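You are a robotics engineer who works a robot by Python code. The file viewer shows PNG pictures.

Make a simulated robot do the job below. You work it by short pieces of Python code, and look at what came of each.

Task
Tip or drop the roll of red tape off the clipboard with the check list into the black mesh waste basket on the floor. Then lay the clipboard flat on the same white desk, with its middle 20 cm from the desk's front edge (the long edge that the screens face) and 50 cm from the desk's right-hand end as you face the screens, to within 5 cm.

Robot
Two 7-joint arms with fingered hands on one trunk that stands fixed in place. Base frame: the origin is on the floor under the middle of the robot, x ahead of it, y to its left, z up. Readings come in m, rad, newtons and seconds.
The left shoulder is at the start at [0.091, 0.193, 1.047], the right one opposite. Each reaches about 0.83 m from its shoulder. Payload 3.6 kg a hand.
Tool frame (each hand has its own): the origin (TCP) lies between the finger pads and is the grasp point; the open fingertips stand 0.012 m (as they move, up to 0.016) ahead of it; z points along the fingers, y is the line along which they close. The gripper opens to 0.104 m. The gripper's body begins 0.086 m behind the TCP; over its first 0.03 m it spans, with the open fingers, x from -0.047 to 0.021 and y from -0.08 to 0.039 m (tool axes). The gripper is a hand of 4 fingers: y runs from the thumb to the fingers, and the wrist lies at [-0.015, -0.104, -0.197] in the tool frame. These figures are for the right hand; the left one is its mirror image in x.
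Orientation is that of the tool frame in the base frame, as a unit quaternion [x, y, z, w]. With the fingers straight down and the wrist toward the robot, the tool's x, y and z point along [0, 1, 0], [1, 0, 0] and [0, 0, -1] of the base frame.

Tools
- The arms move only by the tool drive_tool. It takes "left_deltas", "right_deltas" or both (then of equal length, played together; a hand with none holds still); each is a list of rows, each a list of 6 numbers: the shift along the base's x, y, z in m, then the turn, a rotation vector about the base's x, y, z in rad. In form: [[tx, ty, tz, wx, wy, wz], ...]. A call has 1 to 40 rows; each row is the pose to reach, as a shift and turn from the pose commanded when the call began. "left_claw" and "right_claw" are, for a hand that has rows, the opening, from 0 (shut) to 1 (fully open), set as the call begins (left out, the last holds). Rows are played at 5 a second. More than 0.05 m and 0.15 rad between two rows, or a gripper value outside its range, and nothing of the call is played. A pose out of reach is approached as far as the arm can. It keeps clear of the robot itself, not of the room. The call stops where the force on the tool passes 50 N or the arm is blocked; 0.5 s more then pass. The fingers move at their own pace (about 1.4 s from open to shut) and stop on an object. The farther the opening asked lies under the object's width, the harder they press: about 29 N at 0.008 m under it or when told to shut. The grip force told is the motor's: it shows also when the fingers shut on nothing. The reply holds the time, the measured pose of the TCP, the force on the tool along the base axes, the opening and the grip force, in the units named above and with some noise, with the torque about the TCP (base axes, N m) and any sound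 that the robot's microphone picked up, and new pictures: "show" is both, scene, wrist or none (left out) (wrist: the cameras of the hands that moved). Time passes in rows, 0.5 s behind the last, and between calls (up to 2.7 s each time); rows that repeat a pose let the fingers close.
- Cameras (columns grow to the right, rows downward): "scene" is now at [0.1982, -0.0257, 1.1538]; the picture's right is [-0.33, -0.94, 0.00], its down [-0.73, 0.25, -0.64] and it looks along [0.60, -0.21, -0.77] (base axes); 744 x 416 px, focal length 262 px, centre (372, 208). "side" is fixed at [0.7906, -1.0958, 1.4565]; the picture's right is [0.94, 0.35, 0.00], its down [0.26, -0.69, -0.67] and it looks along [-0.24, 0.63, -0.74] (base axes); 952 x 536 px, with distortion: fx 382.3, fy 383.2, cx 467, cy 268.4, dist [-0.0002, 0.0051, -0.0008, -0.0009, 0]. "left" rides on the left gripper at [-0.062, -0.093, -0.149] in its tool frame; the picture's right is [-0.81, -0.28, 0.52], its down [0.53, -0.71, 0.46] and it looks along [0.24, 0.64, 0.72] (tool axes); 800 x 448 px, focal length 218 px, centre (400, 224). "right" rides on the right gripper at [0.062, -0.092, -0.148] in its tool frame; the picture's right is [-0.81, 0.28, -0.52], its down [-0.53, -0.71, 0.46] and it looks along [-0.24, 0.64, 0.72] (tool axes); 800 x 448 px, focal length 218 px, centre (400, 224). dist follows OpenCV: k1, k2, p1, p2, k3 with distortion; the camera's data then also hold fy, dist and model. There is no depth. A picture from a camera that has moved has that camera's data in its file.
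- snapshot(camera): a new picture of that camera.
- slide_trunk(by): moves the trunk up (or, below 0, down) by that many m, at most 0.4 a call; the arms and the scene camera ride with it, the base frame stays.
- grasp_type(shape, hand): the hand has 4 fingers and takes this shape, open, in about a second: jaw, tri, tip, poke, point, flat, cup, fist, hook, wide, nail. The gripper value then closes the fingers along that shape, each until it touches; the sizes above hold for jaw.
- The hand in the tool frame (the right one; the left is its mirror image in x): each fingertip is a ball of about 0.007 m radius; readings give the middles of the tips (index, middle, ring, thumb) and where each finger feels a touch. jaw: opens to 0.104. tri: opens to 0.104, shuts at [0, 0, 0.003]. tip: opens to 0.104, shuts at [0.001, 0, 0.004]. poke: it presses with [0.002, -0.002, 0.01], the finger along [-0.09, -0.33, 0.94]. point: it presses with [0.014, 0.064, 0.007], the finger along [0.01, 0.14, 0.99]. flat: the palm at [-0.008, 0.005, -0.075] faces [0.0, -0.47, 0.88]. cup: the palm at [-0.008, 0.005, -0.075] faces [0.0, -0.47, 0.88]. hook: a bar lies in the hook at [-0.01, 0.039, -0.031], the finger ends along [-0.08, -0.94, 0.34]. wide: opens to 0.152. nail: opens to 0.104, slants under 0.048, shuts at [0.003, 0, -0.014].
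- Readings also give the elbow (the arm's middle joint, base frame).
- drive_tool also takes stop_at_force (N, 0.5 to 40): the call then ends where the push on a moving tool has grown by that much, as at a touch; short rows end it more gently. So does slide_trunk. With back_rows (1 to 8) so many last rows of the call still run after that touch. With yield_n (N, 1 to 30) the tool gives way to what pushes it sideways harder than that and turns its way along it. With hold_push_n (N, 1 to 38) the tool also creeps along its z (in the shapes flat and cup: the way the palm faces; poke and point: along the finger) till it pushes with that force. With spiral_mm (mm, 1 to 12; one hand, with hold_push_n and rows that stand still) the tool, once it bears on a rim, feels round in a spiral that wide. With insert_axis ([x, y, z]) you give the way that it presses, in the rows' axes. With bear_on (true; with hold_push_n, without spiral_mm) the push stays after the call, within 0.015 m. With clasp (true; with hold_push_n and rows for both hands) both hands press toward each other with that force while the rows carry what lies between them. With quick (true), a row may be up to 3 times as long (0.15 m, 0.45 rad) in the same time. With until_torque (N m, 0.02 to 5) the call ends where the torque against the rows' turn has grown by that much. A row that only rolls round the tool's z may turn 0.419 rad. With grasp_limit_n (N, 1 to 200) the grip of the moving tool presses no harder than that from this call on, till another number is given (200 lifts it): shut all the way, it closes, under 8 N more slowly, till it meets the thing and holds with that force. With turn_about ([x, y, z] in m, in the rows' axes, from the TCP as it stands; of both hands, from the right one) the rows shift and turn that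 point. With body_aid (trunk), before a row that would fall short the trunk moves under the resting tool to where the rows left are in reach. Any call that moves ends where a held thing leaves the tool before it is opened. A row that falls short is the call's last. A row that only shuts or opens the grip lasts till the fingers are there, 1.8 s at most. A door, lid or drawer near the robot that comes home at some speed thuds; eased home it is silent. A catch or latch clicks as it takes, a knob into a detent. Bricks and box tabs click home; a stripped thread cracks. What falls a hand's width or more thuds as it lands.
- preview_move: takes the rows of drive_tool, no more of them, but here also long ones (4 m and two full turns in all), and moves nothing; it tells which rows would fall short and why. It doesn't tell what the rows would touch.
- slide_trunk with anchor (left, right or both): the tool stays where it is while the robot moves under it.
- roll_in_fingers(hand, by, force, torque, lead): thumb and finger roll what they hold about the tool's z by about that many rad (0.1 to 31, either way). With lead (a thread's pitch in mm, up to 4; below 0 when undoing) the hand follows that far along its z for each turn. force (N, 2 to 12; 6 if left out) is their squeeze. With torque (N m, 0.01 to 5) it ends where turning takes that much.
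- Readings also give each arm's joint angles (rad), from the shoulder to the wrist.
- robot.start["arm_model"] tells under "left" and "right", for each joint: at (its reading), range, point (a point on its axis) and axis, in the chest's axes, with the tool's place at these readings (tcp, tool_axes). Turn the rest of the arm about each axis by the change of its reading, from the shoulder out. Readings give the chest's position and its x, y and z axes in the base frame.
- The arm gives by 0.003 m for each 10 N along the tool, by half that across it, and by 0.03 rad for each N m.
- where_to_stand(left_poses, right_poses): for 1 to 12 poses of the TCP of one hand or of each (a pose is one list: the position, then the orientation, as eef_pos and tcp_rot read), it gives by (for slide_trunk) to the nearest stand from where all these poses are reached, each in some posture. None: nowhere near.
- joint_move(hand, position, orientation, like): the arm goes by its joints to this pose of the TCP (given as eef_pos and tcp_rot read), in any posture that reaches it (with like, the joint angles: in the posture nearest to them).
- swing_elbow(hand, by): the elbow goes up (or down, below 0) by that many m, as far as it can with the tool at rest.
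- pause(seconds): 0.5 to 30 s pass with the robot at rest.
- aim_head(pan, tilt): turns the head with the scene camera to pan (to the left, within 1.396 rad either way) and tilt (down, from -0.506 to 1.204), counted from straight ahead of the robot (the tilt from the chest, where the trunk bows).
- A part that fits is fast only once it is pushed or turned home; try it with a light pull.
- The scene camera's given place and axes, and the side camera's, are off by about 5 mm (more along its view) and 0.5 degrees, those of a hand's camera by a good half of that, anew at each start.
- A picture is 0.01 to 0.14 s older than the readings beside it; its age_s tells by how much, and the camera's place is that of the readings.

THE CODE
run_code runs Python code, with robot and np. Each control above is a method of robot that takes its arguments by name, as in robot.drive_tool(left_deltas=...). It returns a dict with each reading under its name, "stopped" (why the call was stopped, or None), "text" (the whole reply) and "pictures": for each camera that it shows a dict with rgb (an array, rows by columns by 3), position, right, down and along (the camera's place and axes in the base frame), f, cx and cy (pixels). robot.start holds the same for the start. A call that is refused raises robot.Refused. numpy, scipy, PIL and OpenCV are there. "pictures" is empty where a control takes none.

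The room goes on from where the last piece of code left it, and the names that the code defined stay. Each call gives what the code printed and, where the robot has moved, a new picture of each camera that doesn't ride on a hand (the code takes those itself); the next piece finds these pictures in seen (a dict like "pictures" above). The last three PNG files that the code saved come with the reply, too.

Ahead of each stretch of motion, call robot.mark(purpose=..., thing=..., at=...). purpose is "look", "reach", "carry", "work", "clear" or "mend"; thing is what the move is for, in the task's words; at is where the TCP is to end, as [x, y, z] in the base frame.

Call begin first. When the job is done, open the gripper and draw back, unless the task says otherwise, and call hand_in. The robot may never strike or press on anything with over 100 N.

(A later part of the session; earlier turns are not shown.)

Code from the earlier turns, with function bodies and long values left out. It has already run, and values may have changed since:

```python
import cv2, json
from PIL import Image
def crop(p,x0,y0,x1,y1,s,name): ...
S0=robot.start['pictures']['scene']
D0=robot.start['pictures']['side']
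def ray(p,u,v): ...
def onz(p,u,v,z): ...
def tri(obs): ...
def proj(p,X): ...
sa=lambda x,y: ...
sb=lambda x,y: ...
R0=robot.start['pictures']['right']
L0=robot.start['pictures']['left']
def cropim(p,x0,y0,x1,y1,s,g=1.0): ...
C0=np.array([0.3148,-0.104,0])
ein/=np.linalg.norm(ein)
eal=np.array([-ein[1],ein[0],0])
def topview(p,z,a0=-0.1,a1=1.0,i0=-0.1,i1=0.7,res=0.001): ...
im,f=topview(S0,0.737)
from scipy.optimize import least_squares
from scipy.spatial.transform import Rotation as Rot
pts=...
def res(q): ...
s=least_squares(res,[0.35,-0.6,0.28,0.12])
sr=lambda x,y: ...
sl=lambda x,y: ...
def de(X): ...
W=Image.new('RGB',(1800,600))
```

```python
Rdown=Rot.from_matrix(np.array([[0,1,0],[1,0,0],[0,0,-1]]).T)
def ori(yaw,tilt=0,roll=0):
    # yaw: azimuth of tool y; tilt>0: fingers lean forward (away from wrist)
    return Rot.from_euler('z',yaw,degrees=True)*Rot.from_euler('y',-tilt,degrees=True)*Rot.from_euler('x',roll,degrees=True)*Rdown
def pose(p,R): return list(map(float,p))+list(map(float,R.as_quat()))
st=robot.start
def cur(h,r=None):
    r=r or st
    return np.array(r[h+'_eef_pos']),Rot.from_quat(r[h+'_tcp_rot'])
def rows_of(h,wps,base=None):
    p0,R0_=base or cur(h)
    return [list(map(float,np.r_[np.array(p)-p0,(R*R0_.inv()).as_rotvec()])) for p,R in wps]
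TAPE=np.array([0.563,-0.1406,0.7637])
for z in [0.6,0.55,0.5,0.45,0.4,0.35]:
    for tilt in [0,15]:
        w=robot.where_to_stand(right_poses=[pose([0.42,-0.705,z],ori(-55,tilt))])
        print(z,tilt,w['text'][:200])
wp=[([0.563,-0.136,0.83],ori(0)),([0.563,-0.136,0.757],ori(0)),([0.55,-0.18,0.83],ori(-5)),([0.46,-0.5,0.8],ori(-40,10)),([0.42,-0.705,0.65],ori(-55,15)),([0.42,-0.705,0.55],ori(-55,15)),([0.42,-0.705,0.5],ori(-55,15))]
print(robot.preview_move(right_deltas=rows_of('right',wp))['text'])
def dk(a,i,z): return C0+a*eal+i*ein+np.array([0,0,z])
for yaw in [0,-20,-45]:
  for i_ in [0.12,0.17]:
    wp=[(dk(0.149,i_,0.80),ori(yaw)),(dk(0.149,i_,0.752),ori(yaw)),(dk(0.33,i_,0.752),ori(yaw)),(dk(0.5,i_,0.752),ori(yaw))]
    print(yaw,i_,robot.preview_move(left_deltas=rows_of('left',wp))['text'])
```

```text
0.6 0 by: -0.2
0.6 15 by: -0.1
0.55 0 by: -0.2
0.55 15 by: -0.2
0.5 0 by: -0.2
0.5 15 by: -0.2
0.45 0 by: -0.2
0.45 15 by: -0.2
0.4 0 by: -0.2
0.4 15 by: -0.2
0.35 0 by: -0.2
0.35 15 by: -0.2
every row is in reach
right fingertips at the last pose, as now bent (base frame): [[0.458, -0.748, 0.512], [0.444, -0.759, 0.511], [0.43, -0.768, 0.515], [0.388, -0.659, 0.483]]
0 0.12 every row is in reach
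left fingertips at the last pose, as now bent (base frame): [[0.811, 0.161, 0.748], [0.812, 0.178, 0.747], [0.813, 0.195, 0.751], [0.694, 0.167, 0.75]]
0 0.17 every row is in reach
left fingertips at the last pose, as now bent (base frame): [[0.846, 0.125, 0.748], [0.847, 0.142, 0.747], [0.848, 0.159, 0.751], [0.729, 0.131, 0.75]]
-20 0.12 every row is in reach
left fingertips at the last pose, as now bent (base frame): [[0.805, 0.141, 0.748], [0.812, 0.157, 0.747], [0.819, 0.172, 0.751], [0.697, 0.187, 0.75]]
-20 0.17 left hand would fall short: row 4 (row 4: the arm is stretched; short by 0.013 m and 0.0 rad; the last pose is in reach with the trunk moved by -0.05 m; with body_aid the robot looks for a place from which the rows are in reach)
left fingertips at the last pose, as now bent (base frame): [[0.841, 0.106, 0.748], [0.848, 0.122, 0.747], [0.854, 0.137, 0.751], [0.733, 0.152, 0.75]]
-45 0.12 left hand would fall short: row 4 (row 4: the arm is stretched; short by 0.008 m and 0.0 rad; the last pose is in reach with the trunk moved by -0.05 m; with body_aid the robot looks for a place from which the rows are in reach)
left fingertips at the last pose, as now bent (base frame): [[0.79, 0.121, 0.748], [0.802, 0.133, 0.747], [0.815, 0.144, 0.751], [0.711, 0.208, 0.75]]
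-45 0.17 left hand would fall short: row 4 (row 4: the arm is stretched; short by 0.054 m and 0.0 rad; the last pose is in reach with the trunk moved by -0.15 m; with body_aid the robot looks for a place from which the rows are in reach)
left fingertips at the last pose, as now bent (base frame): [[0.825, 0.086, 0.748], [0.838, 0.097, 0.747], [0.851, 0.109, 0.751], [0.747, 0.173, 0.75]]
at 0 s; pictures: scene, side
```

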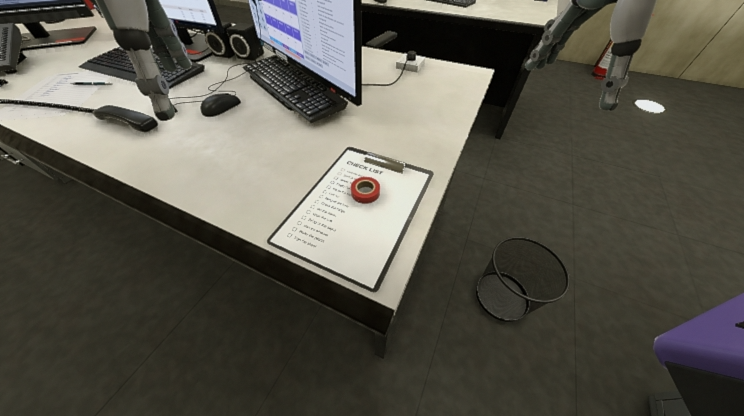

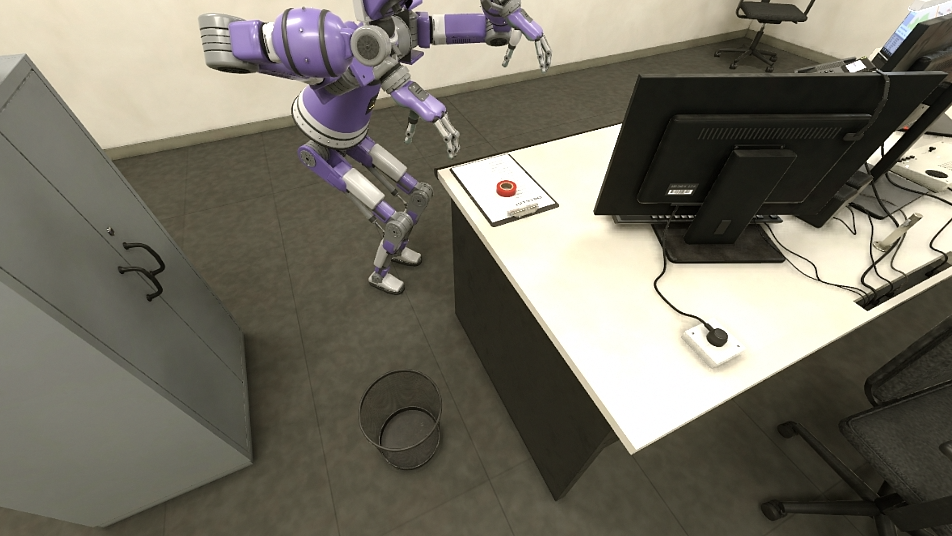

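```python
from scipy.interpolate import PchipInterpolator, CubicSpline
CMD={h:cur(h) for h in ['left','right']}
def path(h,wps,vmax=0.04,wmax=0.11,n=None,base=None):
    p0,Rb=base or CMD[h]
    P=np.array([np.zeros(6)]+rows_of(h,wps,(p0,Rb)))
    d=np.maximum(np.linalg.norm(np.diff(P[:,:3],axis=0),axis=1)/vmax,np.linalg.norm(np.diff(P[:,3:],axis=0),axis=1)/wmax)+1e-6
    s=np.r_[0,np.cumsum(d)];f=PchipInterpolator(s,P)
    n=n or int(np.ceil(s[-1]))+3
    v=np.minimum(1,np.minimum((np.arange(n)+.7)/2.5,(n-np.arange(n)-.3)/3.0));t=np.cumsum(v)/v.sum()*s[-1]
    return [list(map(float,r)) for r in f(t)]
def show(r,hs=('left','right')):
    print('t',r['time'],'stopped',r['stopped'])
    for h in hs:
        print(h,r[h+'_eef_pos'],r[h+'_tcp_rot'],'F',r[h+'_contact_force'],'gap',r[h+'_finger_gap'],'grip',r[h+'_finger_force'],'elbow',r[h+'_elbow'])
def go(left=None,right=None,**kw):
    global st
    a={}
    if left is not None:a['left_deltas']=left
    if right is not None:a['right_deltas']=right
    r=robot.drive_tool(**a,**kw);st=r
    for h,rows in (('left',left),('right',right)):
        if rows is None: continue
        if r['stopped'] or 'hold_push_n' in kw: CMD[h]=cur(h,r)
        else:
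            p,Rb=CMD[h];CMD[h]=(p+np.array(rows[-1][:3]),Rot.from_rotvec(rows[-1][3:])*Rb)
    return r
rows=path('right',[([0.53,-0.19,0.90],ori(0)),([0.563,-0.136,0.82],ori(0))])
print(len(rows),robot.preview_move(right_deltas=rows)['text'])
robot.mark(purpose='reach',thing='roll of red tape',at=[0.563,-0.136,0.757])
r=go(right=rows,right_claw=0.9,show='wrist');print(r['text'])
R1=r['pictures']['right'];crop(R1,0,0,800,448,2,'a.png')
```

```text
12 every row is in reach
right fingertips at the last pose, as now bent (base frame): [[0.621, -0.13, 0.817], [0.622, -0.147, 0.816], [0.622, -0.164, 0.82], [0.504, -0.136, 0.818]]
time: 2.9
left_eef_pos: [0.5333, 0.0806, 1.0273]
left_tcp_rot: [0.707, 0.708, 0.001, 0.0]
left_contact_force: [0.3, 0.5, 0.7]
left_wrist_torque: [-0.01, 0.03, -0.01]
left_finger_gap: 0.1036
left_finger_force: 0.0
left_shape: jaw
left_fingertips: [[-0.0064, 0.0577, 0.0028], [0.0107, 0.0596, 0.0047], [0.0288, 0.0605, 0.0008], [0.0006, -0.0584, 0.0011]]
left_joint angles: [2.138, 0.487, -0.88, 1.908, 1.045, -2.014, 1.084]
left_elbow: [0.378, 0.3199, 1.0477]
right_eef_pos: [0.5638, -0.1359, 0.8196]
right_tcp_rot: [0.707, 0.707, 0.0, 0.0]
right_contact_force: [0.5, 1.1, 0.3]
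right_wrist_torque: [0.0, 0.0, -0.02]
right_finger_gap: 0.0934
right_finger_force: 0.1
right_shape: jaw
right_fingertips: [[0.0061, 0.0497, 0.0052], [-0.0115, 0.0539, 0.004], [-0.0262, 0.0541, 0.0003], [-0.0002, -0.0543, 0.0035]]
right_joint angles: [-0.51, 2.426, 0.93, 2.012, 1.018, -0.977, 1.524]
right_elbow: [0.3271, -0.3791, 1.1338]
right joints allow a turn about the tool's z of: [0.698, -0.524]
trunk travel left (down, up): [-0.275, 0.261]
chest position: [0.0759, -0.0002, 1.0563]
chest axes: [[0.8127, 0.0001, -0.5827], [0.0, 1.0, 0.0001], [0.5827, -0.0001, 0.8127]]
head pan, tilt: [-0.333, 0.881]
at 3 s; pictures: scene, side, a.png
```

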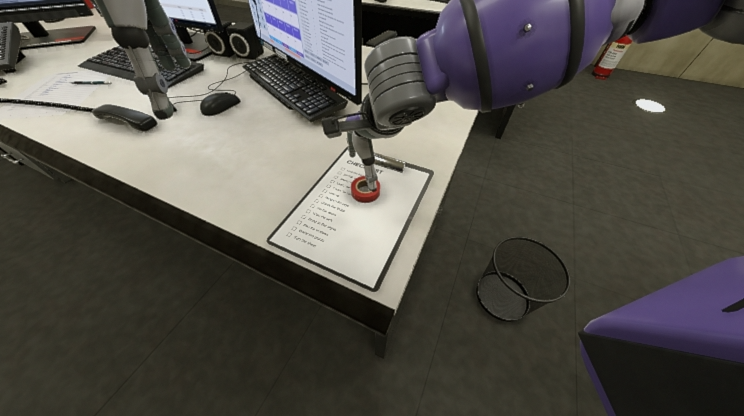

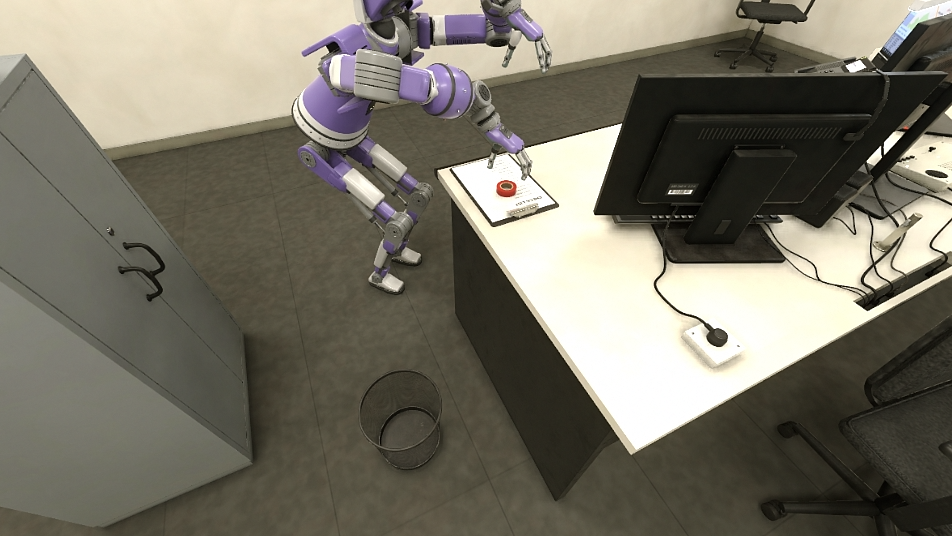

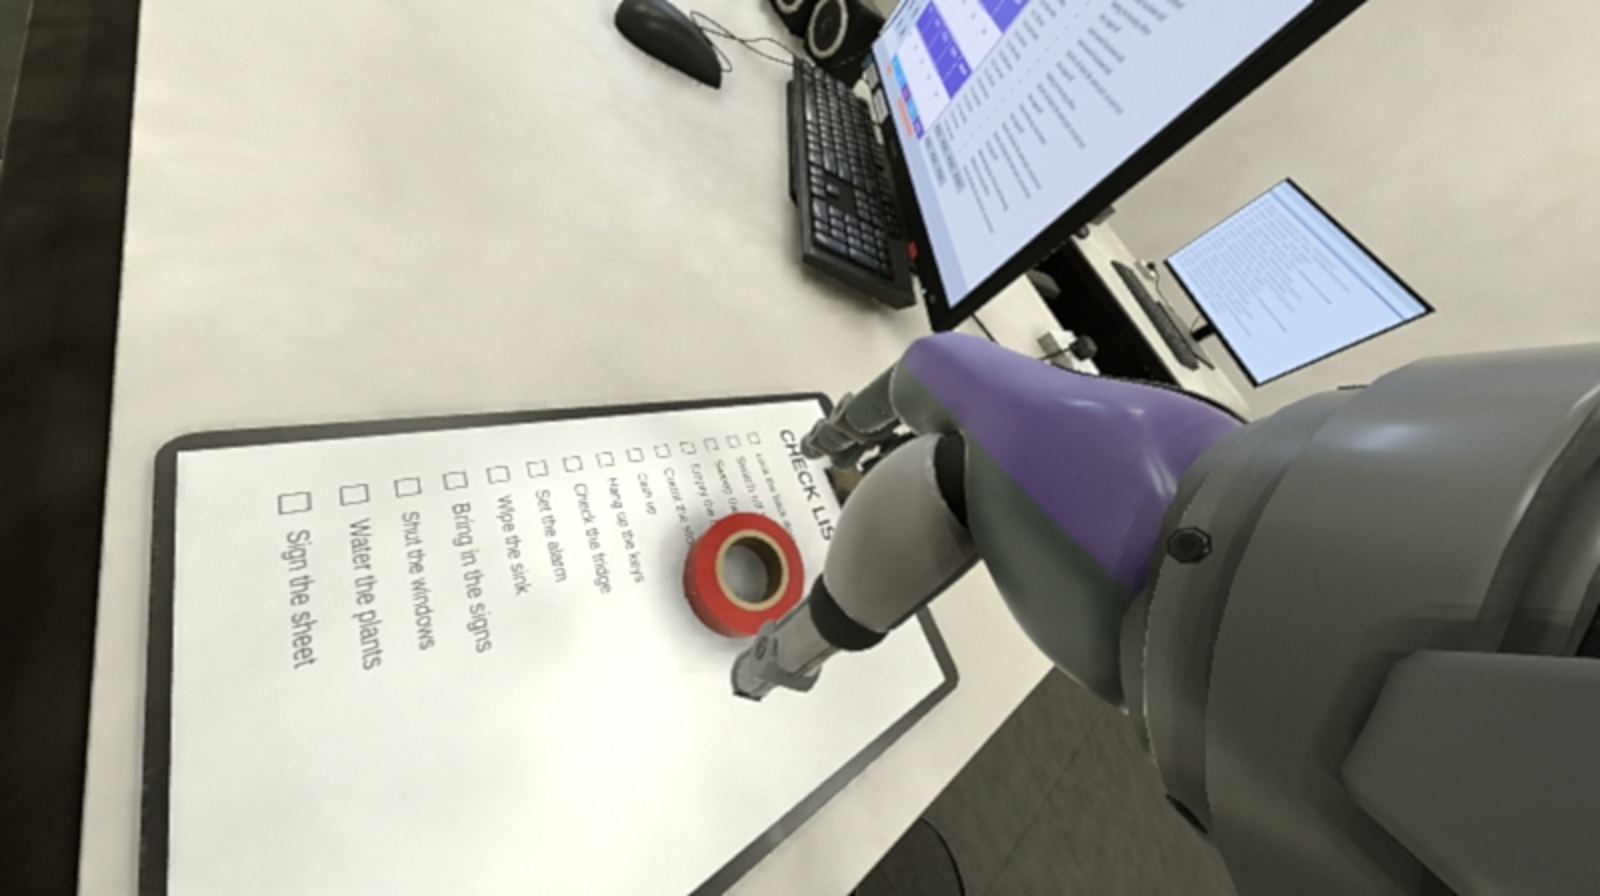

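```python
s1=lambda x,y:(R1,x/2-.5,y/2-.5)
print('tape',tri([sr(475,361),s1(752,570)]),tri([sa(626,333),sb(578,397),sr(475,361),sl(1204,464),s1(752,570)]))
for z in [0.758,0.761,0.764]: print(onz(*s1(752,570),z))
print('paper near-left',tri([sr(127,254),s1(177,451)]),tri([sr(127,254),s1(177,451),sl(1003,648),sa(150,604)]))
print('paper far-right',tri([sr(636,463),s1(946,681)]),tri([sr(636,463),s1(946,681),sl(1414,357),sa(950,270)]))
print('box',tri([sr(188,288),s1(294,503)]),tri([sr(188,288),s1(294,503),sl(1044,631),sa(248,577)]))
print('diam',np.linalg.norm(onz(*s1(745,512),0.761)-onz(*s1(752,570),0.761))*2,np.linalg.norm(onz(*s1(804,575),0.761)-onz(*s1(752,570),0.761))*2)
```

```text
tape (array([ 0.5613, -0.1399,  0.7694]), [0.0008, 0.0008]) (array([ 0.5632, -0.1409,  0.764 ]), [0.0048, 0.0057, 0.0031, 0.0047, 0.0015])
[ 0.5674 -0.1439  0.758 ]
[ 0.566  -0.1429  0.761 ]
[ 0.5647 -0.1419  0.764 ]
paper near-left (array([0.5081, 0.0655, 0.7458]), [0.0008, 0.0008]) (array([0.5088, 0.0642, 0.7458]), [0.002, 0.0006, 0.006, 0.0037])
paper far-right (array([ 0.5683, -0.2953,  0.7469]), [0.0019, 0.0019]) (array([ 0.5694, -0.295 ,  0.7472]), [0.003, 0.001, 0.0036, 0.0033])
box (array([0.5087, 0.0296, 0.7436]), [0.001, 0.001]) (array([0.509 , 0.0283, 0.7444]), [0.0019, 0.0005, 0.0051, 0.0035])
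diam 0.06421333000716047 0.06404843308234778
at 3 s; pictures: none, as the robot has not moved
```

```python
rows=path('right',[([0.564,-0.137,0.759],ori(0))],vmax=0.03)
r=go(right=rows);show(r,['right'])
if not r['stopped'] and abs(r['right_contact_force'][2])<8:
    r=go(right=[[0]*6],right_claw=0.0,grasp_limit_n=12,show='wrist');print(r['text'])
    crop(r['pictures']['right'],200,100,600,448,3,'a.png')
```

```text
t 4.5 stopped None
right [0.5652, -0.1364, 0.7598] [0.707, 0.707, 0.0, 0.0] F [-0.4, 0.2, 0.3] gap 0.0934 grip 0.0 elbow [0.3418, -0.3781, 1.0914]
time: 10.0
left_eef_pos: [0.533, 0.0806, 1.0271]
left_tcp_rot: [0.707, 0.708, 0.001, 0.0]
left_contact_force: [-0.6, -0.2, -0.3]
left_mean force: [0.08, 0.09, 0.13]
left_wrist_torque: [-0.02, 0.0, -0.01]
left_finger_gap: 0.1036
left_finger_force: 0.0
left_shape: jaw
left_fingertips: [[-0.0064, 0.0577, 0.0028], [0.0107, 0.0596, 0.0047], [0.0288, 0.0605, 0.0008], [0.0006, -0.0584, 0.0011]]
left_joint angles: [2.147, 0.483, -0.876, 1.904, 1.049, -2.019, 1.082]
left_elbow: [0.3815, 0.3179, 1.0449]
right_eef_pos: [0.5652, -0.1364, 0.76]
right_tcp_rot: [0.707, 0.707, 0.0, 0.0]
right_contact_force: [0.5, 0.0, 0.1]
right_mean force: [0.0, -0.01, -0.01]
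right_wrist_torque: [0.02, -0.03, 0.01]
right_finger_gap: 0.0093
right_finger_force: 0.0
right_shape: jaw
right_fingertips: [[0.0053, 0.0349, 0.0043], [-0.011, 0.004, 0.0038], [-0.0283, 0.0036, -0.0003], [0.0, -0.0038, 0.0037]]
right_joint angles: [-0.675, 2.433, 0.941, 1.976, 0.841, -0.962, 1.602]
right_elbow: [0.3418, -0.3781, 1.0914]
right joints allow a turn about the tool's z of: [0.698, -0.698]
trunk travel left (down, up): [-0.269, 0.267]
chest position: [0.0759, -0.0005, 1.0533]
chest axes: [[0.8112, 0.0, -0.5848], [0.0, 1.0, 0.0], [0.5848, 0.0, 0.8112]]
head pan, tilt: [-0.333, 0.88]
at 10 s; pictures: scene, side, a.png
```

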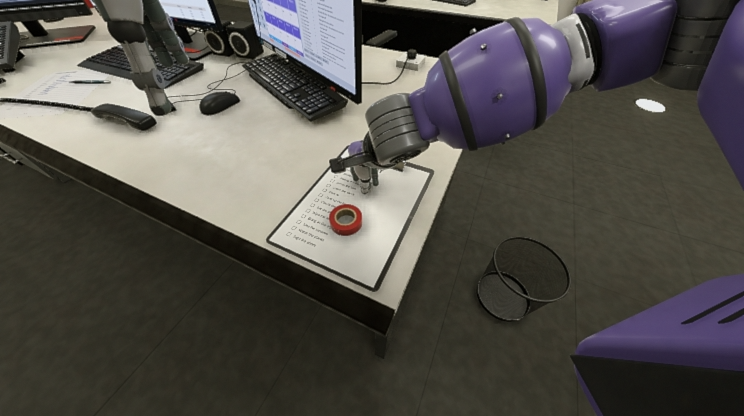

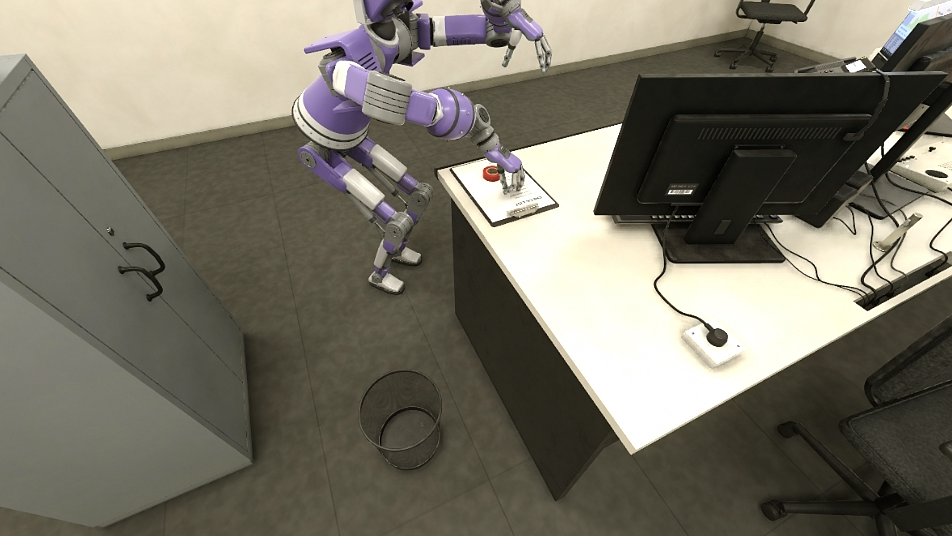

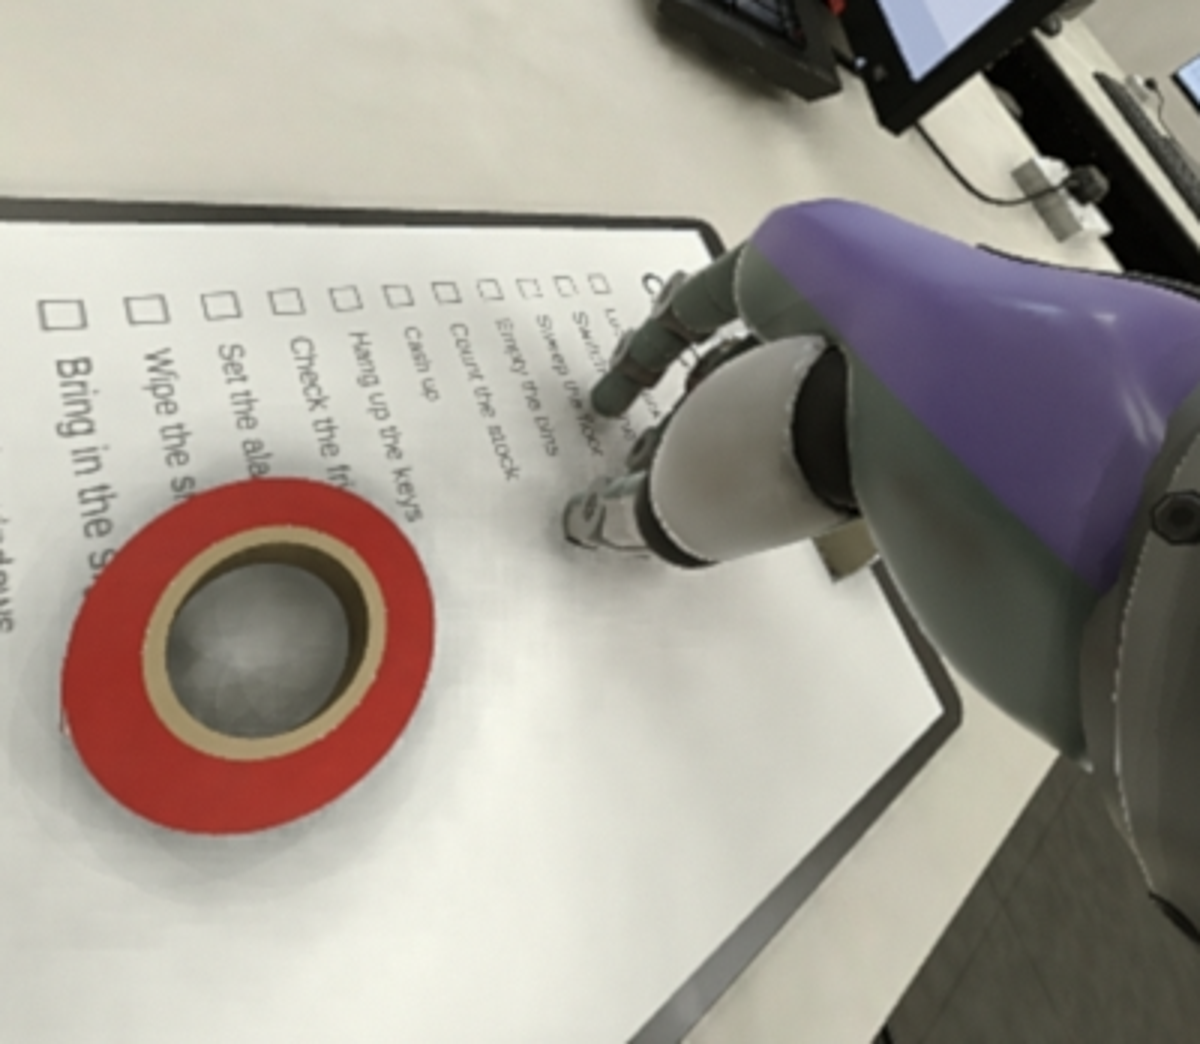

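```python
R2=r['pictures']['right'];S2=seen['scene'];D2=seen['side'];L2=robot.snapshot(camera='left')['pictures']['left']
crop(R2,0,0,800,448,2,'a.png');crop(L2,400,100,800,448,4,'b.png')
W=Image.new('RGB',(1600,800));W.paste(cropim(S2,310,160,390,240,10),(0,0));W.paste(cropim(D2,465,140,545,220,10),(800,0));W.save('c.png')
print({k:v for k,v in R2.items() if k!='rgb'})
```

```text
{'position': array([ 0.4707, -0.0755,  0.9078]), 'right': array([ 0.2752, -0.8096,  0.5184]), 'down': array([-0.7124, -0.5339, -0.4554]), 'along': array([ 0.6455, -0.244 , -0.7238]), 'f': 217.9, 'cx': 400.0, 'cy': 224.0, 'age_s': 0.081}
at 10 s; pictures: a.png, b.png, c.png
```

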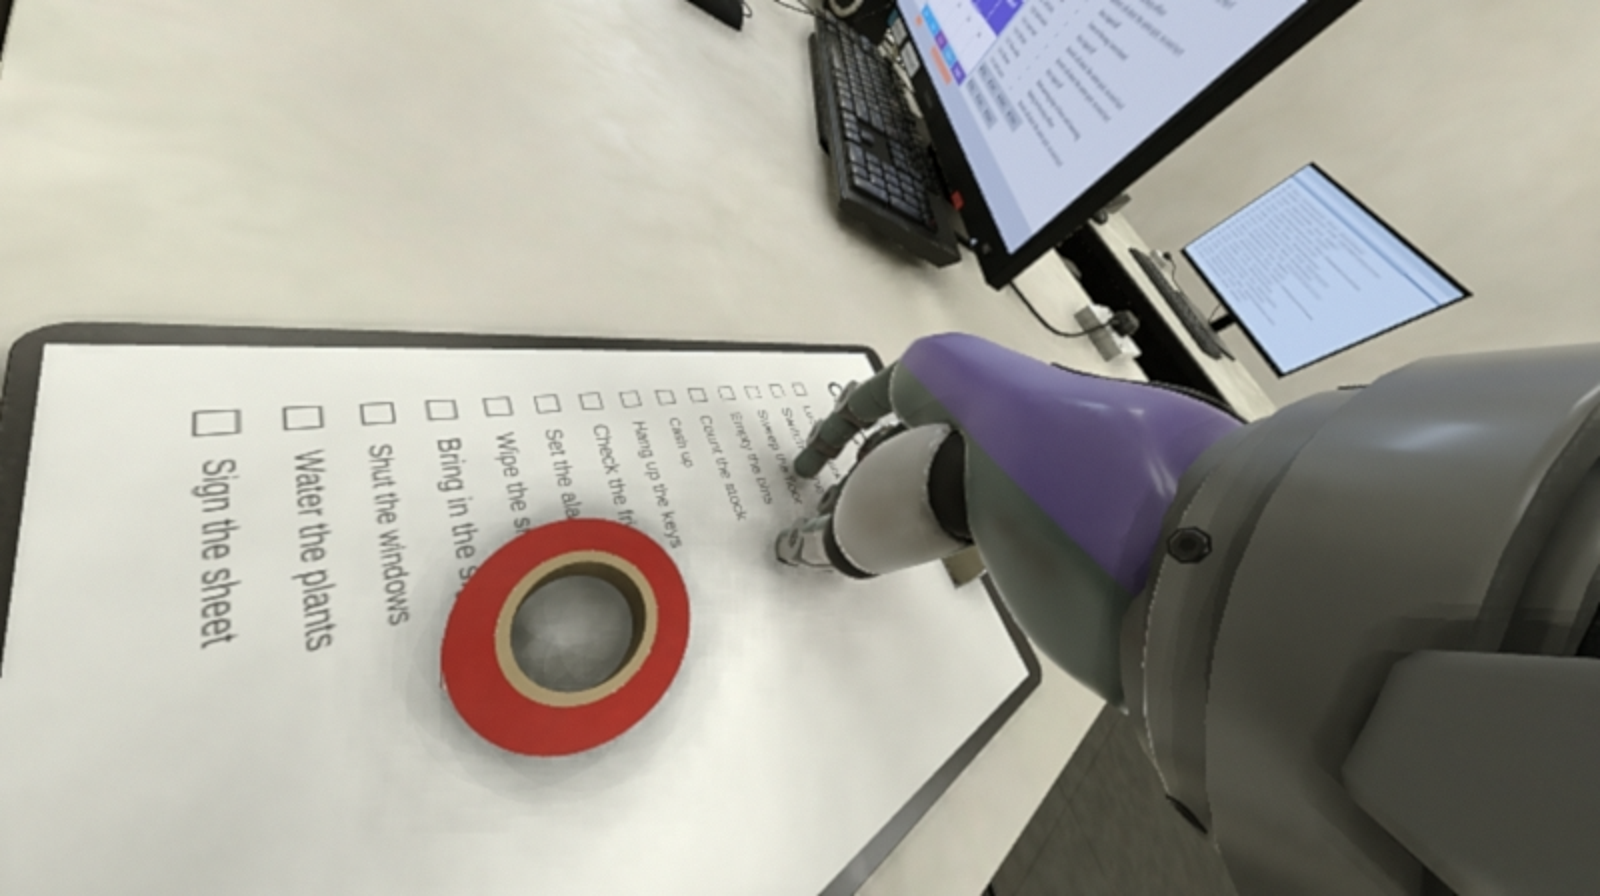

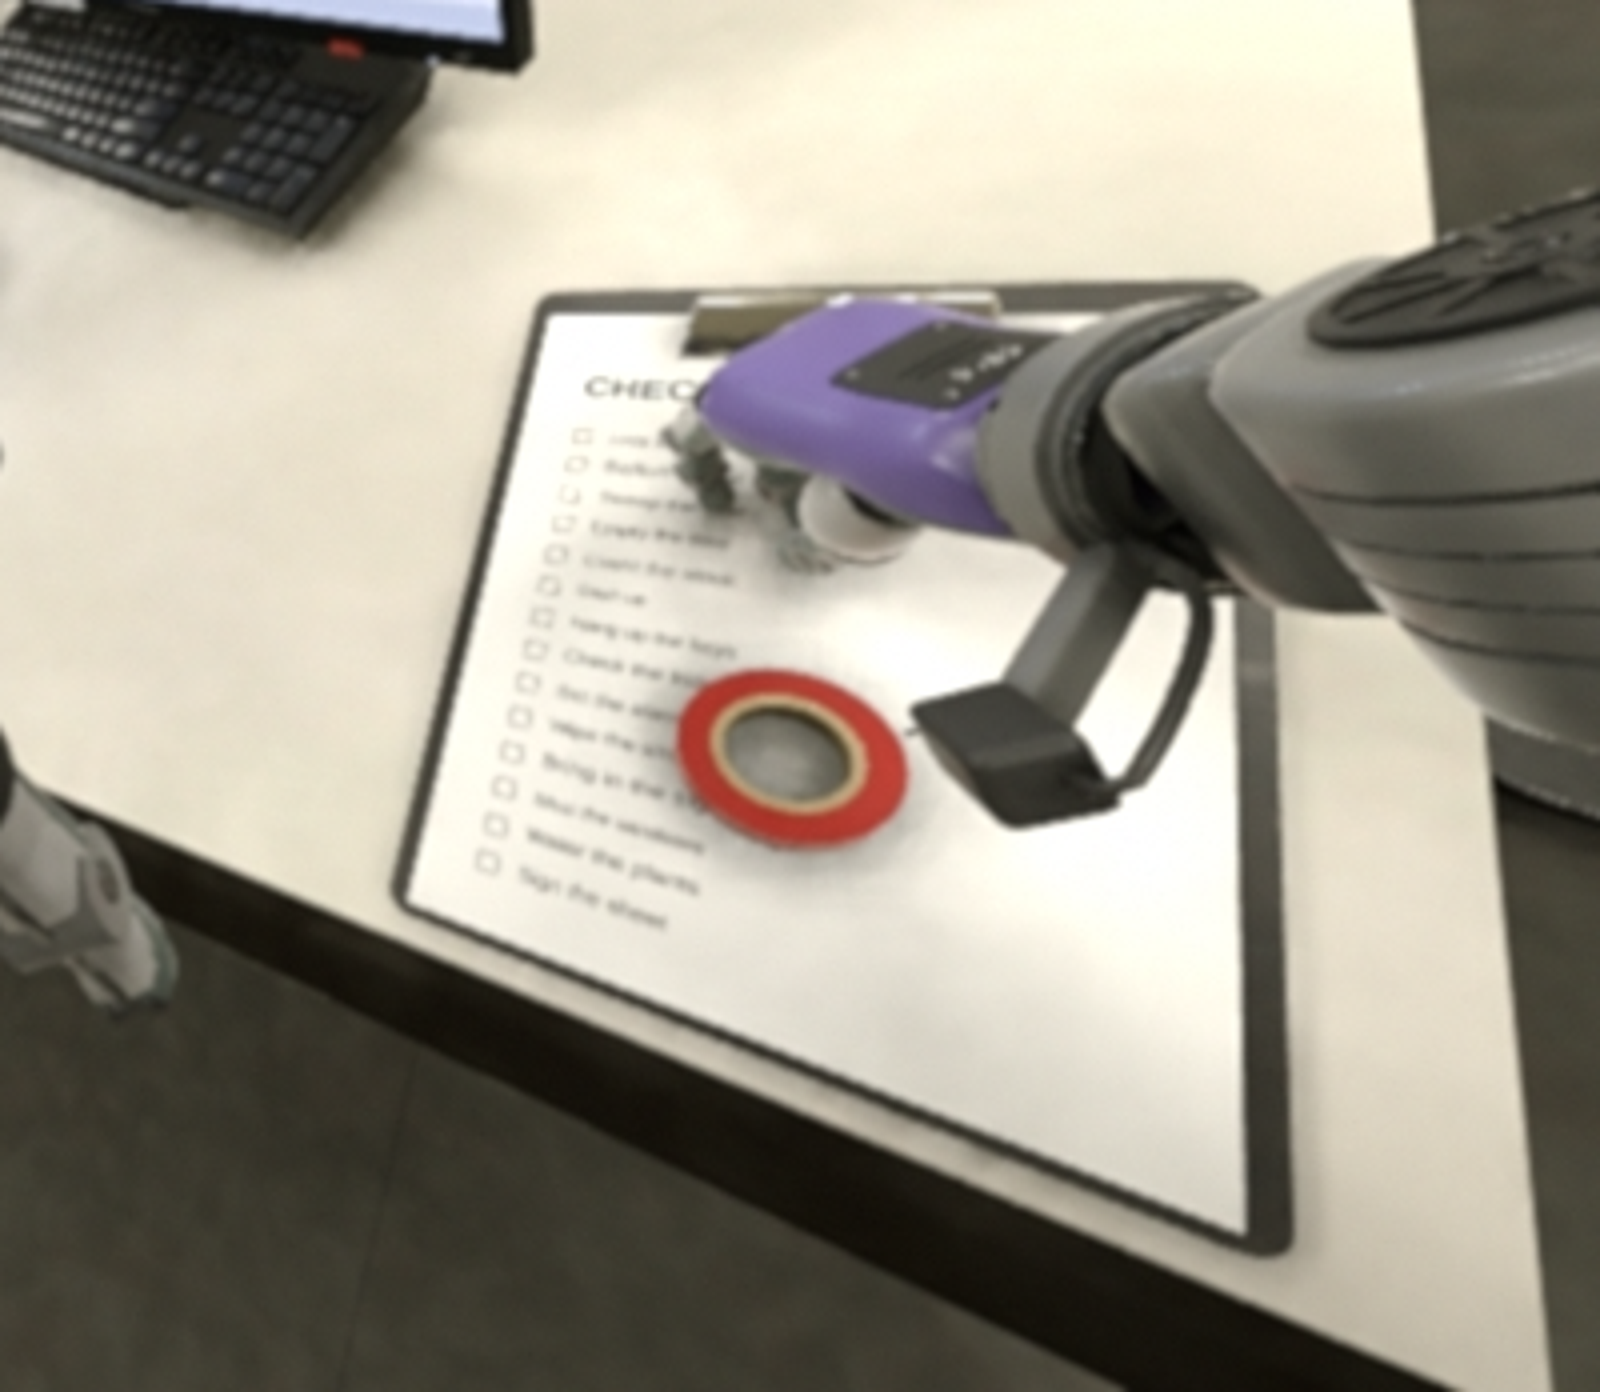

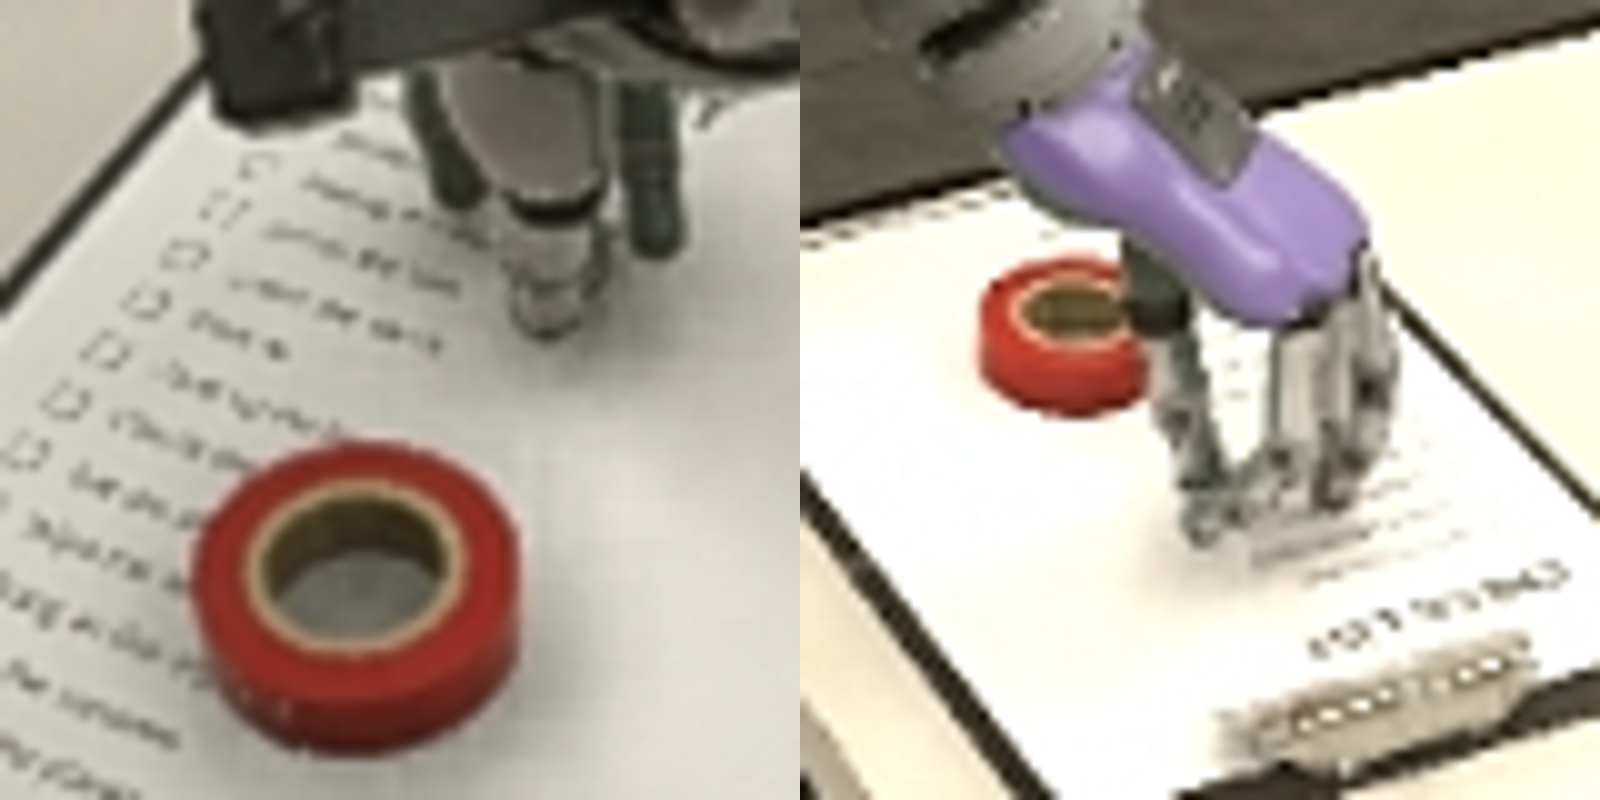

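```python
s2=lambda x,y:(R2,x/2-.5,y/2-.5); l2=lambda x,y:(L2,400+x/4-.5,100+y/4-.5)
sc2=lambda x,y:(S2,310+x/10-.5,160+y/10-.5); sd2=lambda x,y:(D2,465+(x-800)/10-.5,140+y/10-.5)
camof={id(S0):0,id(S2):0,id(D0):1,id(D2):1,id(R0):2,id(R1):2,id(R2):2,id(L0):3,id(L2):3}
OBS={
'pNL':[sr(127,254),s1(177,451),s2(44,344),sl(1003,648),l2(408,903),sa(150,604)],
'pFL':[sr(588,294),s1(816,400),s2(864,353),sl(1075,356),l2(549,312),sa(540,149),sb(872,503)],
'pFR':[sr(636,463),s1(946,681),s2(1029,674),sl(1414,357),sa(950,270),sb(496,615)],
'pNR':[sr(107,538),sl(1422,817),l2(1246,1234),sa(668,843),sb(252,293)],
'pb1':[sr(188,288),s1(294,503),s2(216,422),sl(1044,631),l2(488,863),sa(248,577)],
'pb4':[sr(286,293),s1(455,480),s2(441,410),sl(1056,576),l2(512,751),sa(319,489)],
'pb8':[sr(393,299),s1(605,459),s2(629,399),sl(1071,509),l2(542,617),sa(406,382),sc2(105,350)],
'pb14':[sr(517,308),s1(754,438),s2(799,389),sl(1091,418),l2(582,436),sa(515,247)],
'tape0':[(S0,336+29.3-.5,160+26.9-.5),sb(578,397),(R0,207+31.8-.5,155+26.3-.5),(L0,568+34-.5,209+22.8-.5),s1(752,570)],
'tape1':[s2(577,627),l2(789,753),sc2(357,567),sd2(1070,310)],
'corner':[(S0,360+34.2-.5,280+30.7-.5),(D0,425+12.3-.5,145+25.2-.5),(R0,27.5-.5,270+44.8-.5)],
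'far':[(S0,494,69),(D0,635,449)],
'scr':[(S0,361,104.5),(D0,594,214),sr(698,258),sl(1063,238),s2(998,290),l2(530,72)],
'mon2':[sr(1270,283),s1(1434,310),s2(1472,294)],
}
names=list(OBS)
def adj(p,e):
    M=np.array([p['right'],p['down'],p['along']]).T
    q=dict(p);q['position']=p['position']+M@e[:3];M2=M@Rot.from_rotvec(e[3:]).as_matrix()
    q['right'],q['down'],q['along']=M2.T;return q
sig=np.array([[.004,.004,.006,.007,.007,.007]]*2+[[.002,.002,.003,.004,.004,.004]]*2)
pt,Rt=cur('right');thumb=pt+Rt.apply(st['right_fingertips'][3]);ring=pt+Rt.apply(st['right_fingertips'][2]);index=pt+Rt.apply(st['right_fingertips'][0])
def res(x):
    E=x[:24].reshape(4,6);zb=x[24];X=x[25:].reshape(-1,3);o=list((E/sig).ravel())
    for n,Xn in zip(names,X):
        for p,u,v in OBS[n]: o+=list((proj(adj(p,E[camof[id(p)]]),Xn)-[u,v])/0.5)
        if n[0]=='p':o.append((Xn[2]-zb)/0.0003)
    return o
x0=np.r_[np.zeros(24),0.742,np.concatenate([tri(OBS[n])[0] for n in names])]
s=least_squares(res,x0,loss='soft_l1',x_scale=0.01);E=s.x[:24].reshape(4,6)
cov=np.linalg.inv(s.jac.T@s.jac);print(E,'zb',s.x[24],np.sqrt(cov[24,24]),'rms',np.sqrt(np.mean(s.fun**2)))
PT={n:X for n,X in zip(names,s.x[25:].reshape(-1,3))}
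for n in names:print(n,PT[n])
Wd=Image.new('RGB',(1800,600))
for i,p in enumerate([S2,D2,R2]):
    q=adj(p,E[camof[id(p)]]);c=proj(q,thumb).astype(int);hw=[20,20,50][i];sc=300//hw
    im=np.array(cropim(p,c[0]-hw,c[1]-hw,c[0]+hw,c[1]+hw,sc))
    for X in (thumb,ring,index):
        uv=(proj(q,X)-c+hw+.5)*sc;rad=0.007*q['f']/((X-q['position'])@q['along'])*sc
        cv2.circle(im,tuple(int(a) for a in uv),int(rad),(0,255,0),1)
    Wd.paste(Image.fromarray(im),(600*i,0))
Wd.save('a.png')
q=adj(R2,E[2]);zt=PT['tape1'][2]
edge=[onz(q,*s2(x,y)[1:],zt)[:2] for x,y in [(441,660),(470,565),(530,526),(585,518),(660,545),(689,615),(660,700),(600,745),(540,756),(470,728)]]
c=least_squares(lambda a:[np.linalg.norm(e-a[:2])-a[2] for e in edge],[.49,-.07,.03]);print('tape circle',c.x,c.fun)
```

```text
[[ 0.0035 -0.0016  0.      0.0022  0.004   0.0078]
 [-0.0001  0.0008 -0.002   0.0013  0.0033  0.0006]
 [ 0.0006 -0.001   0.0019 -0.0078  0.0031  0.0017]
 [-0.0004  0.0029 -0.0008  0.0026 -0.0002  0.0005]] zb 0.7443187705891992 0.002206949009549196 rms 1.0656627602203868
pNL [0.5096 0.062  0.7443]
pFL [ 0.7214 -0.1501  0.7443]
pFR [ 0.5704 -0.2999  0.7445]
pNR [ 0.3597 -0.0871  0.7443]
pb1 [0.5102 0.0257 0.7442]
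pb4 [ 0.5433 -0.0075  0.7443]
pb8 [ 0.5874 -0.0516  0.7443]
pb14 [ 0.6536 -0.1182  0.7443]
tape0 [ 0.5645 -0.1436  0.7638]
tape1 [ 0.4982 -0.0821  0.7642]
corner [ 0.3174 -0.107   0.7389]
far [ 0.9957 -0.7864  0.74  ]
scr [ 0.8329 -0.2208  0.7905]
mon2 [ 1.8743 -1.4719  1.1562]
tape circle [ 0.4998 -0.0823  0.0311] [-0.0006  0.001   0.0003 -0.0007 -0.     -0.0001  0.0004  0.0002 -0.0001
 -0.0003]
at 10 s; pictures: a.png
```

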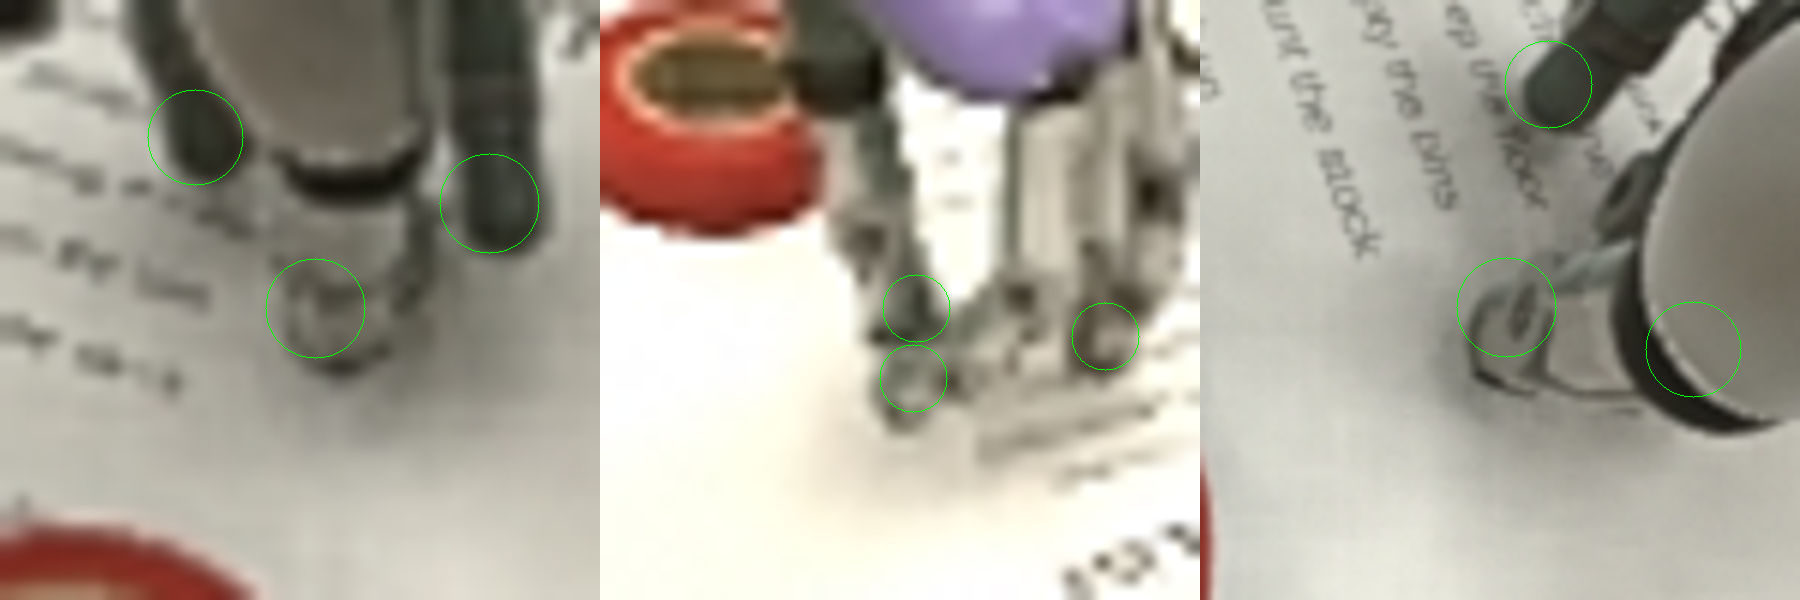

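```python
robot.mark(purpose='mend',thing='roll of red tape',at=[0.499,-0.081,0.757])
r=robot.grasp_type(shape='tri',hand='right');st=r;show(r,['right']);print(r['right_fingertips'])
ft=np.array(r['right_fingertips']);xc=((ft[0,0]+ft[1,0])/2+ft[3,0])/2;print('centre x',xc)
G=np.array([0.4985,-0.0823-xc,0.7568])
rows=path('right',[([0.560,-0.134,0.783],ori(0)),([0.53,-0.108,0.795],ori(0)),(G+[0.002,-0.002,0.027],ori(0)),(G,ori(0))],vmax=0.022)
r=go(right=rows,right_claw=0.88,show='wrist');print(len(rows));print(r['text'])
R3=r['pictures']['right'];crop(R3,300,170,520,400,5,'a.png')
```

```text
t 11.3 stopped None
right [0.5653, -0.1365, 0.7599] [0.707, 0.707, 0.0, 0.0] F [0.0, 0.0, -0.2] gap 0.0956 grip 0.1 elbow [0.3418, -0.3781, 1.0914]
[[0.0082, 0.0571, 0.0037], [-0.0081, 0.0579, 0.0042], [-0.0256, -0.0091, -0.0525], [-0.0001, -0.058, 0.0017]]
centre x -2.499999999999972e-05
10
time: 13.8
left_eef_pos: [0.533, 0.0805, 1.027]
left_tcp_rot: [0.707, 0.708, 0.001, 0.0]
left_contact_force: [0.7, 0.6, 0.5]
left_wrist_torque: [-0.02, -0.02, 0.01]
left_finger_gap: 0.1036
left_finger_force: 0.0
left_shape: jaw
left_fingertips: [[-0.0064, 0.0577, 0.0028], [0.0107, 0.0596, 0.0047], [0.0288, 0.0605, 0.0008], [0.0006, -0.0584, 0.0011]]
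left_joint angles: [2.152, 0.49, -0.888, 1.906, 1.056, -2.011, 1.087]
left_elbow: [0.3798, 0.3179, 1.0501]
right_eef_pos: [0.4985, -0.0816, 0.7568]
right_tcp_rot: [0.707, 0.707, 0.0, 0.0]
right_contact_force: [0.7, -0.4, 0.2]
right_wrist_torque: [0.01, 0.02, -0.01]
right_finger_gap: 0.0896
right_finger_force: 0.0
right_shape: tri
right_fingertips: [[0.0089, 0.0521, 0.0041], [-0.0083, 0.053, 0.0045], [-0.025, -0.0072, -0.0552], [-0.0005, -0.0541, 0.0031]]
right_joint angles: [-0.787, 2.499, 1.07, 2.183, 0.747, -1.23, 1.796]
right_elbow: [0.3566, -0.3579, 1.0712]
right joints allow a turn about the tool's z of: [0.349, -0.873]
trunk travel left (down, up): [-0.269, 0.267]
chest position: [0.0761, -0.0003, 1.0545]
chest axes: [[0.8117, 0.0, -0.5841], [0.0, 1.0, 0.0001], [0.5841, -0.0001, 0.8117]]
head pan, tilt: [-0.333, 0.88]
at 14 s; pictures: scene, side, a.png
```

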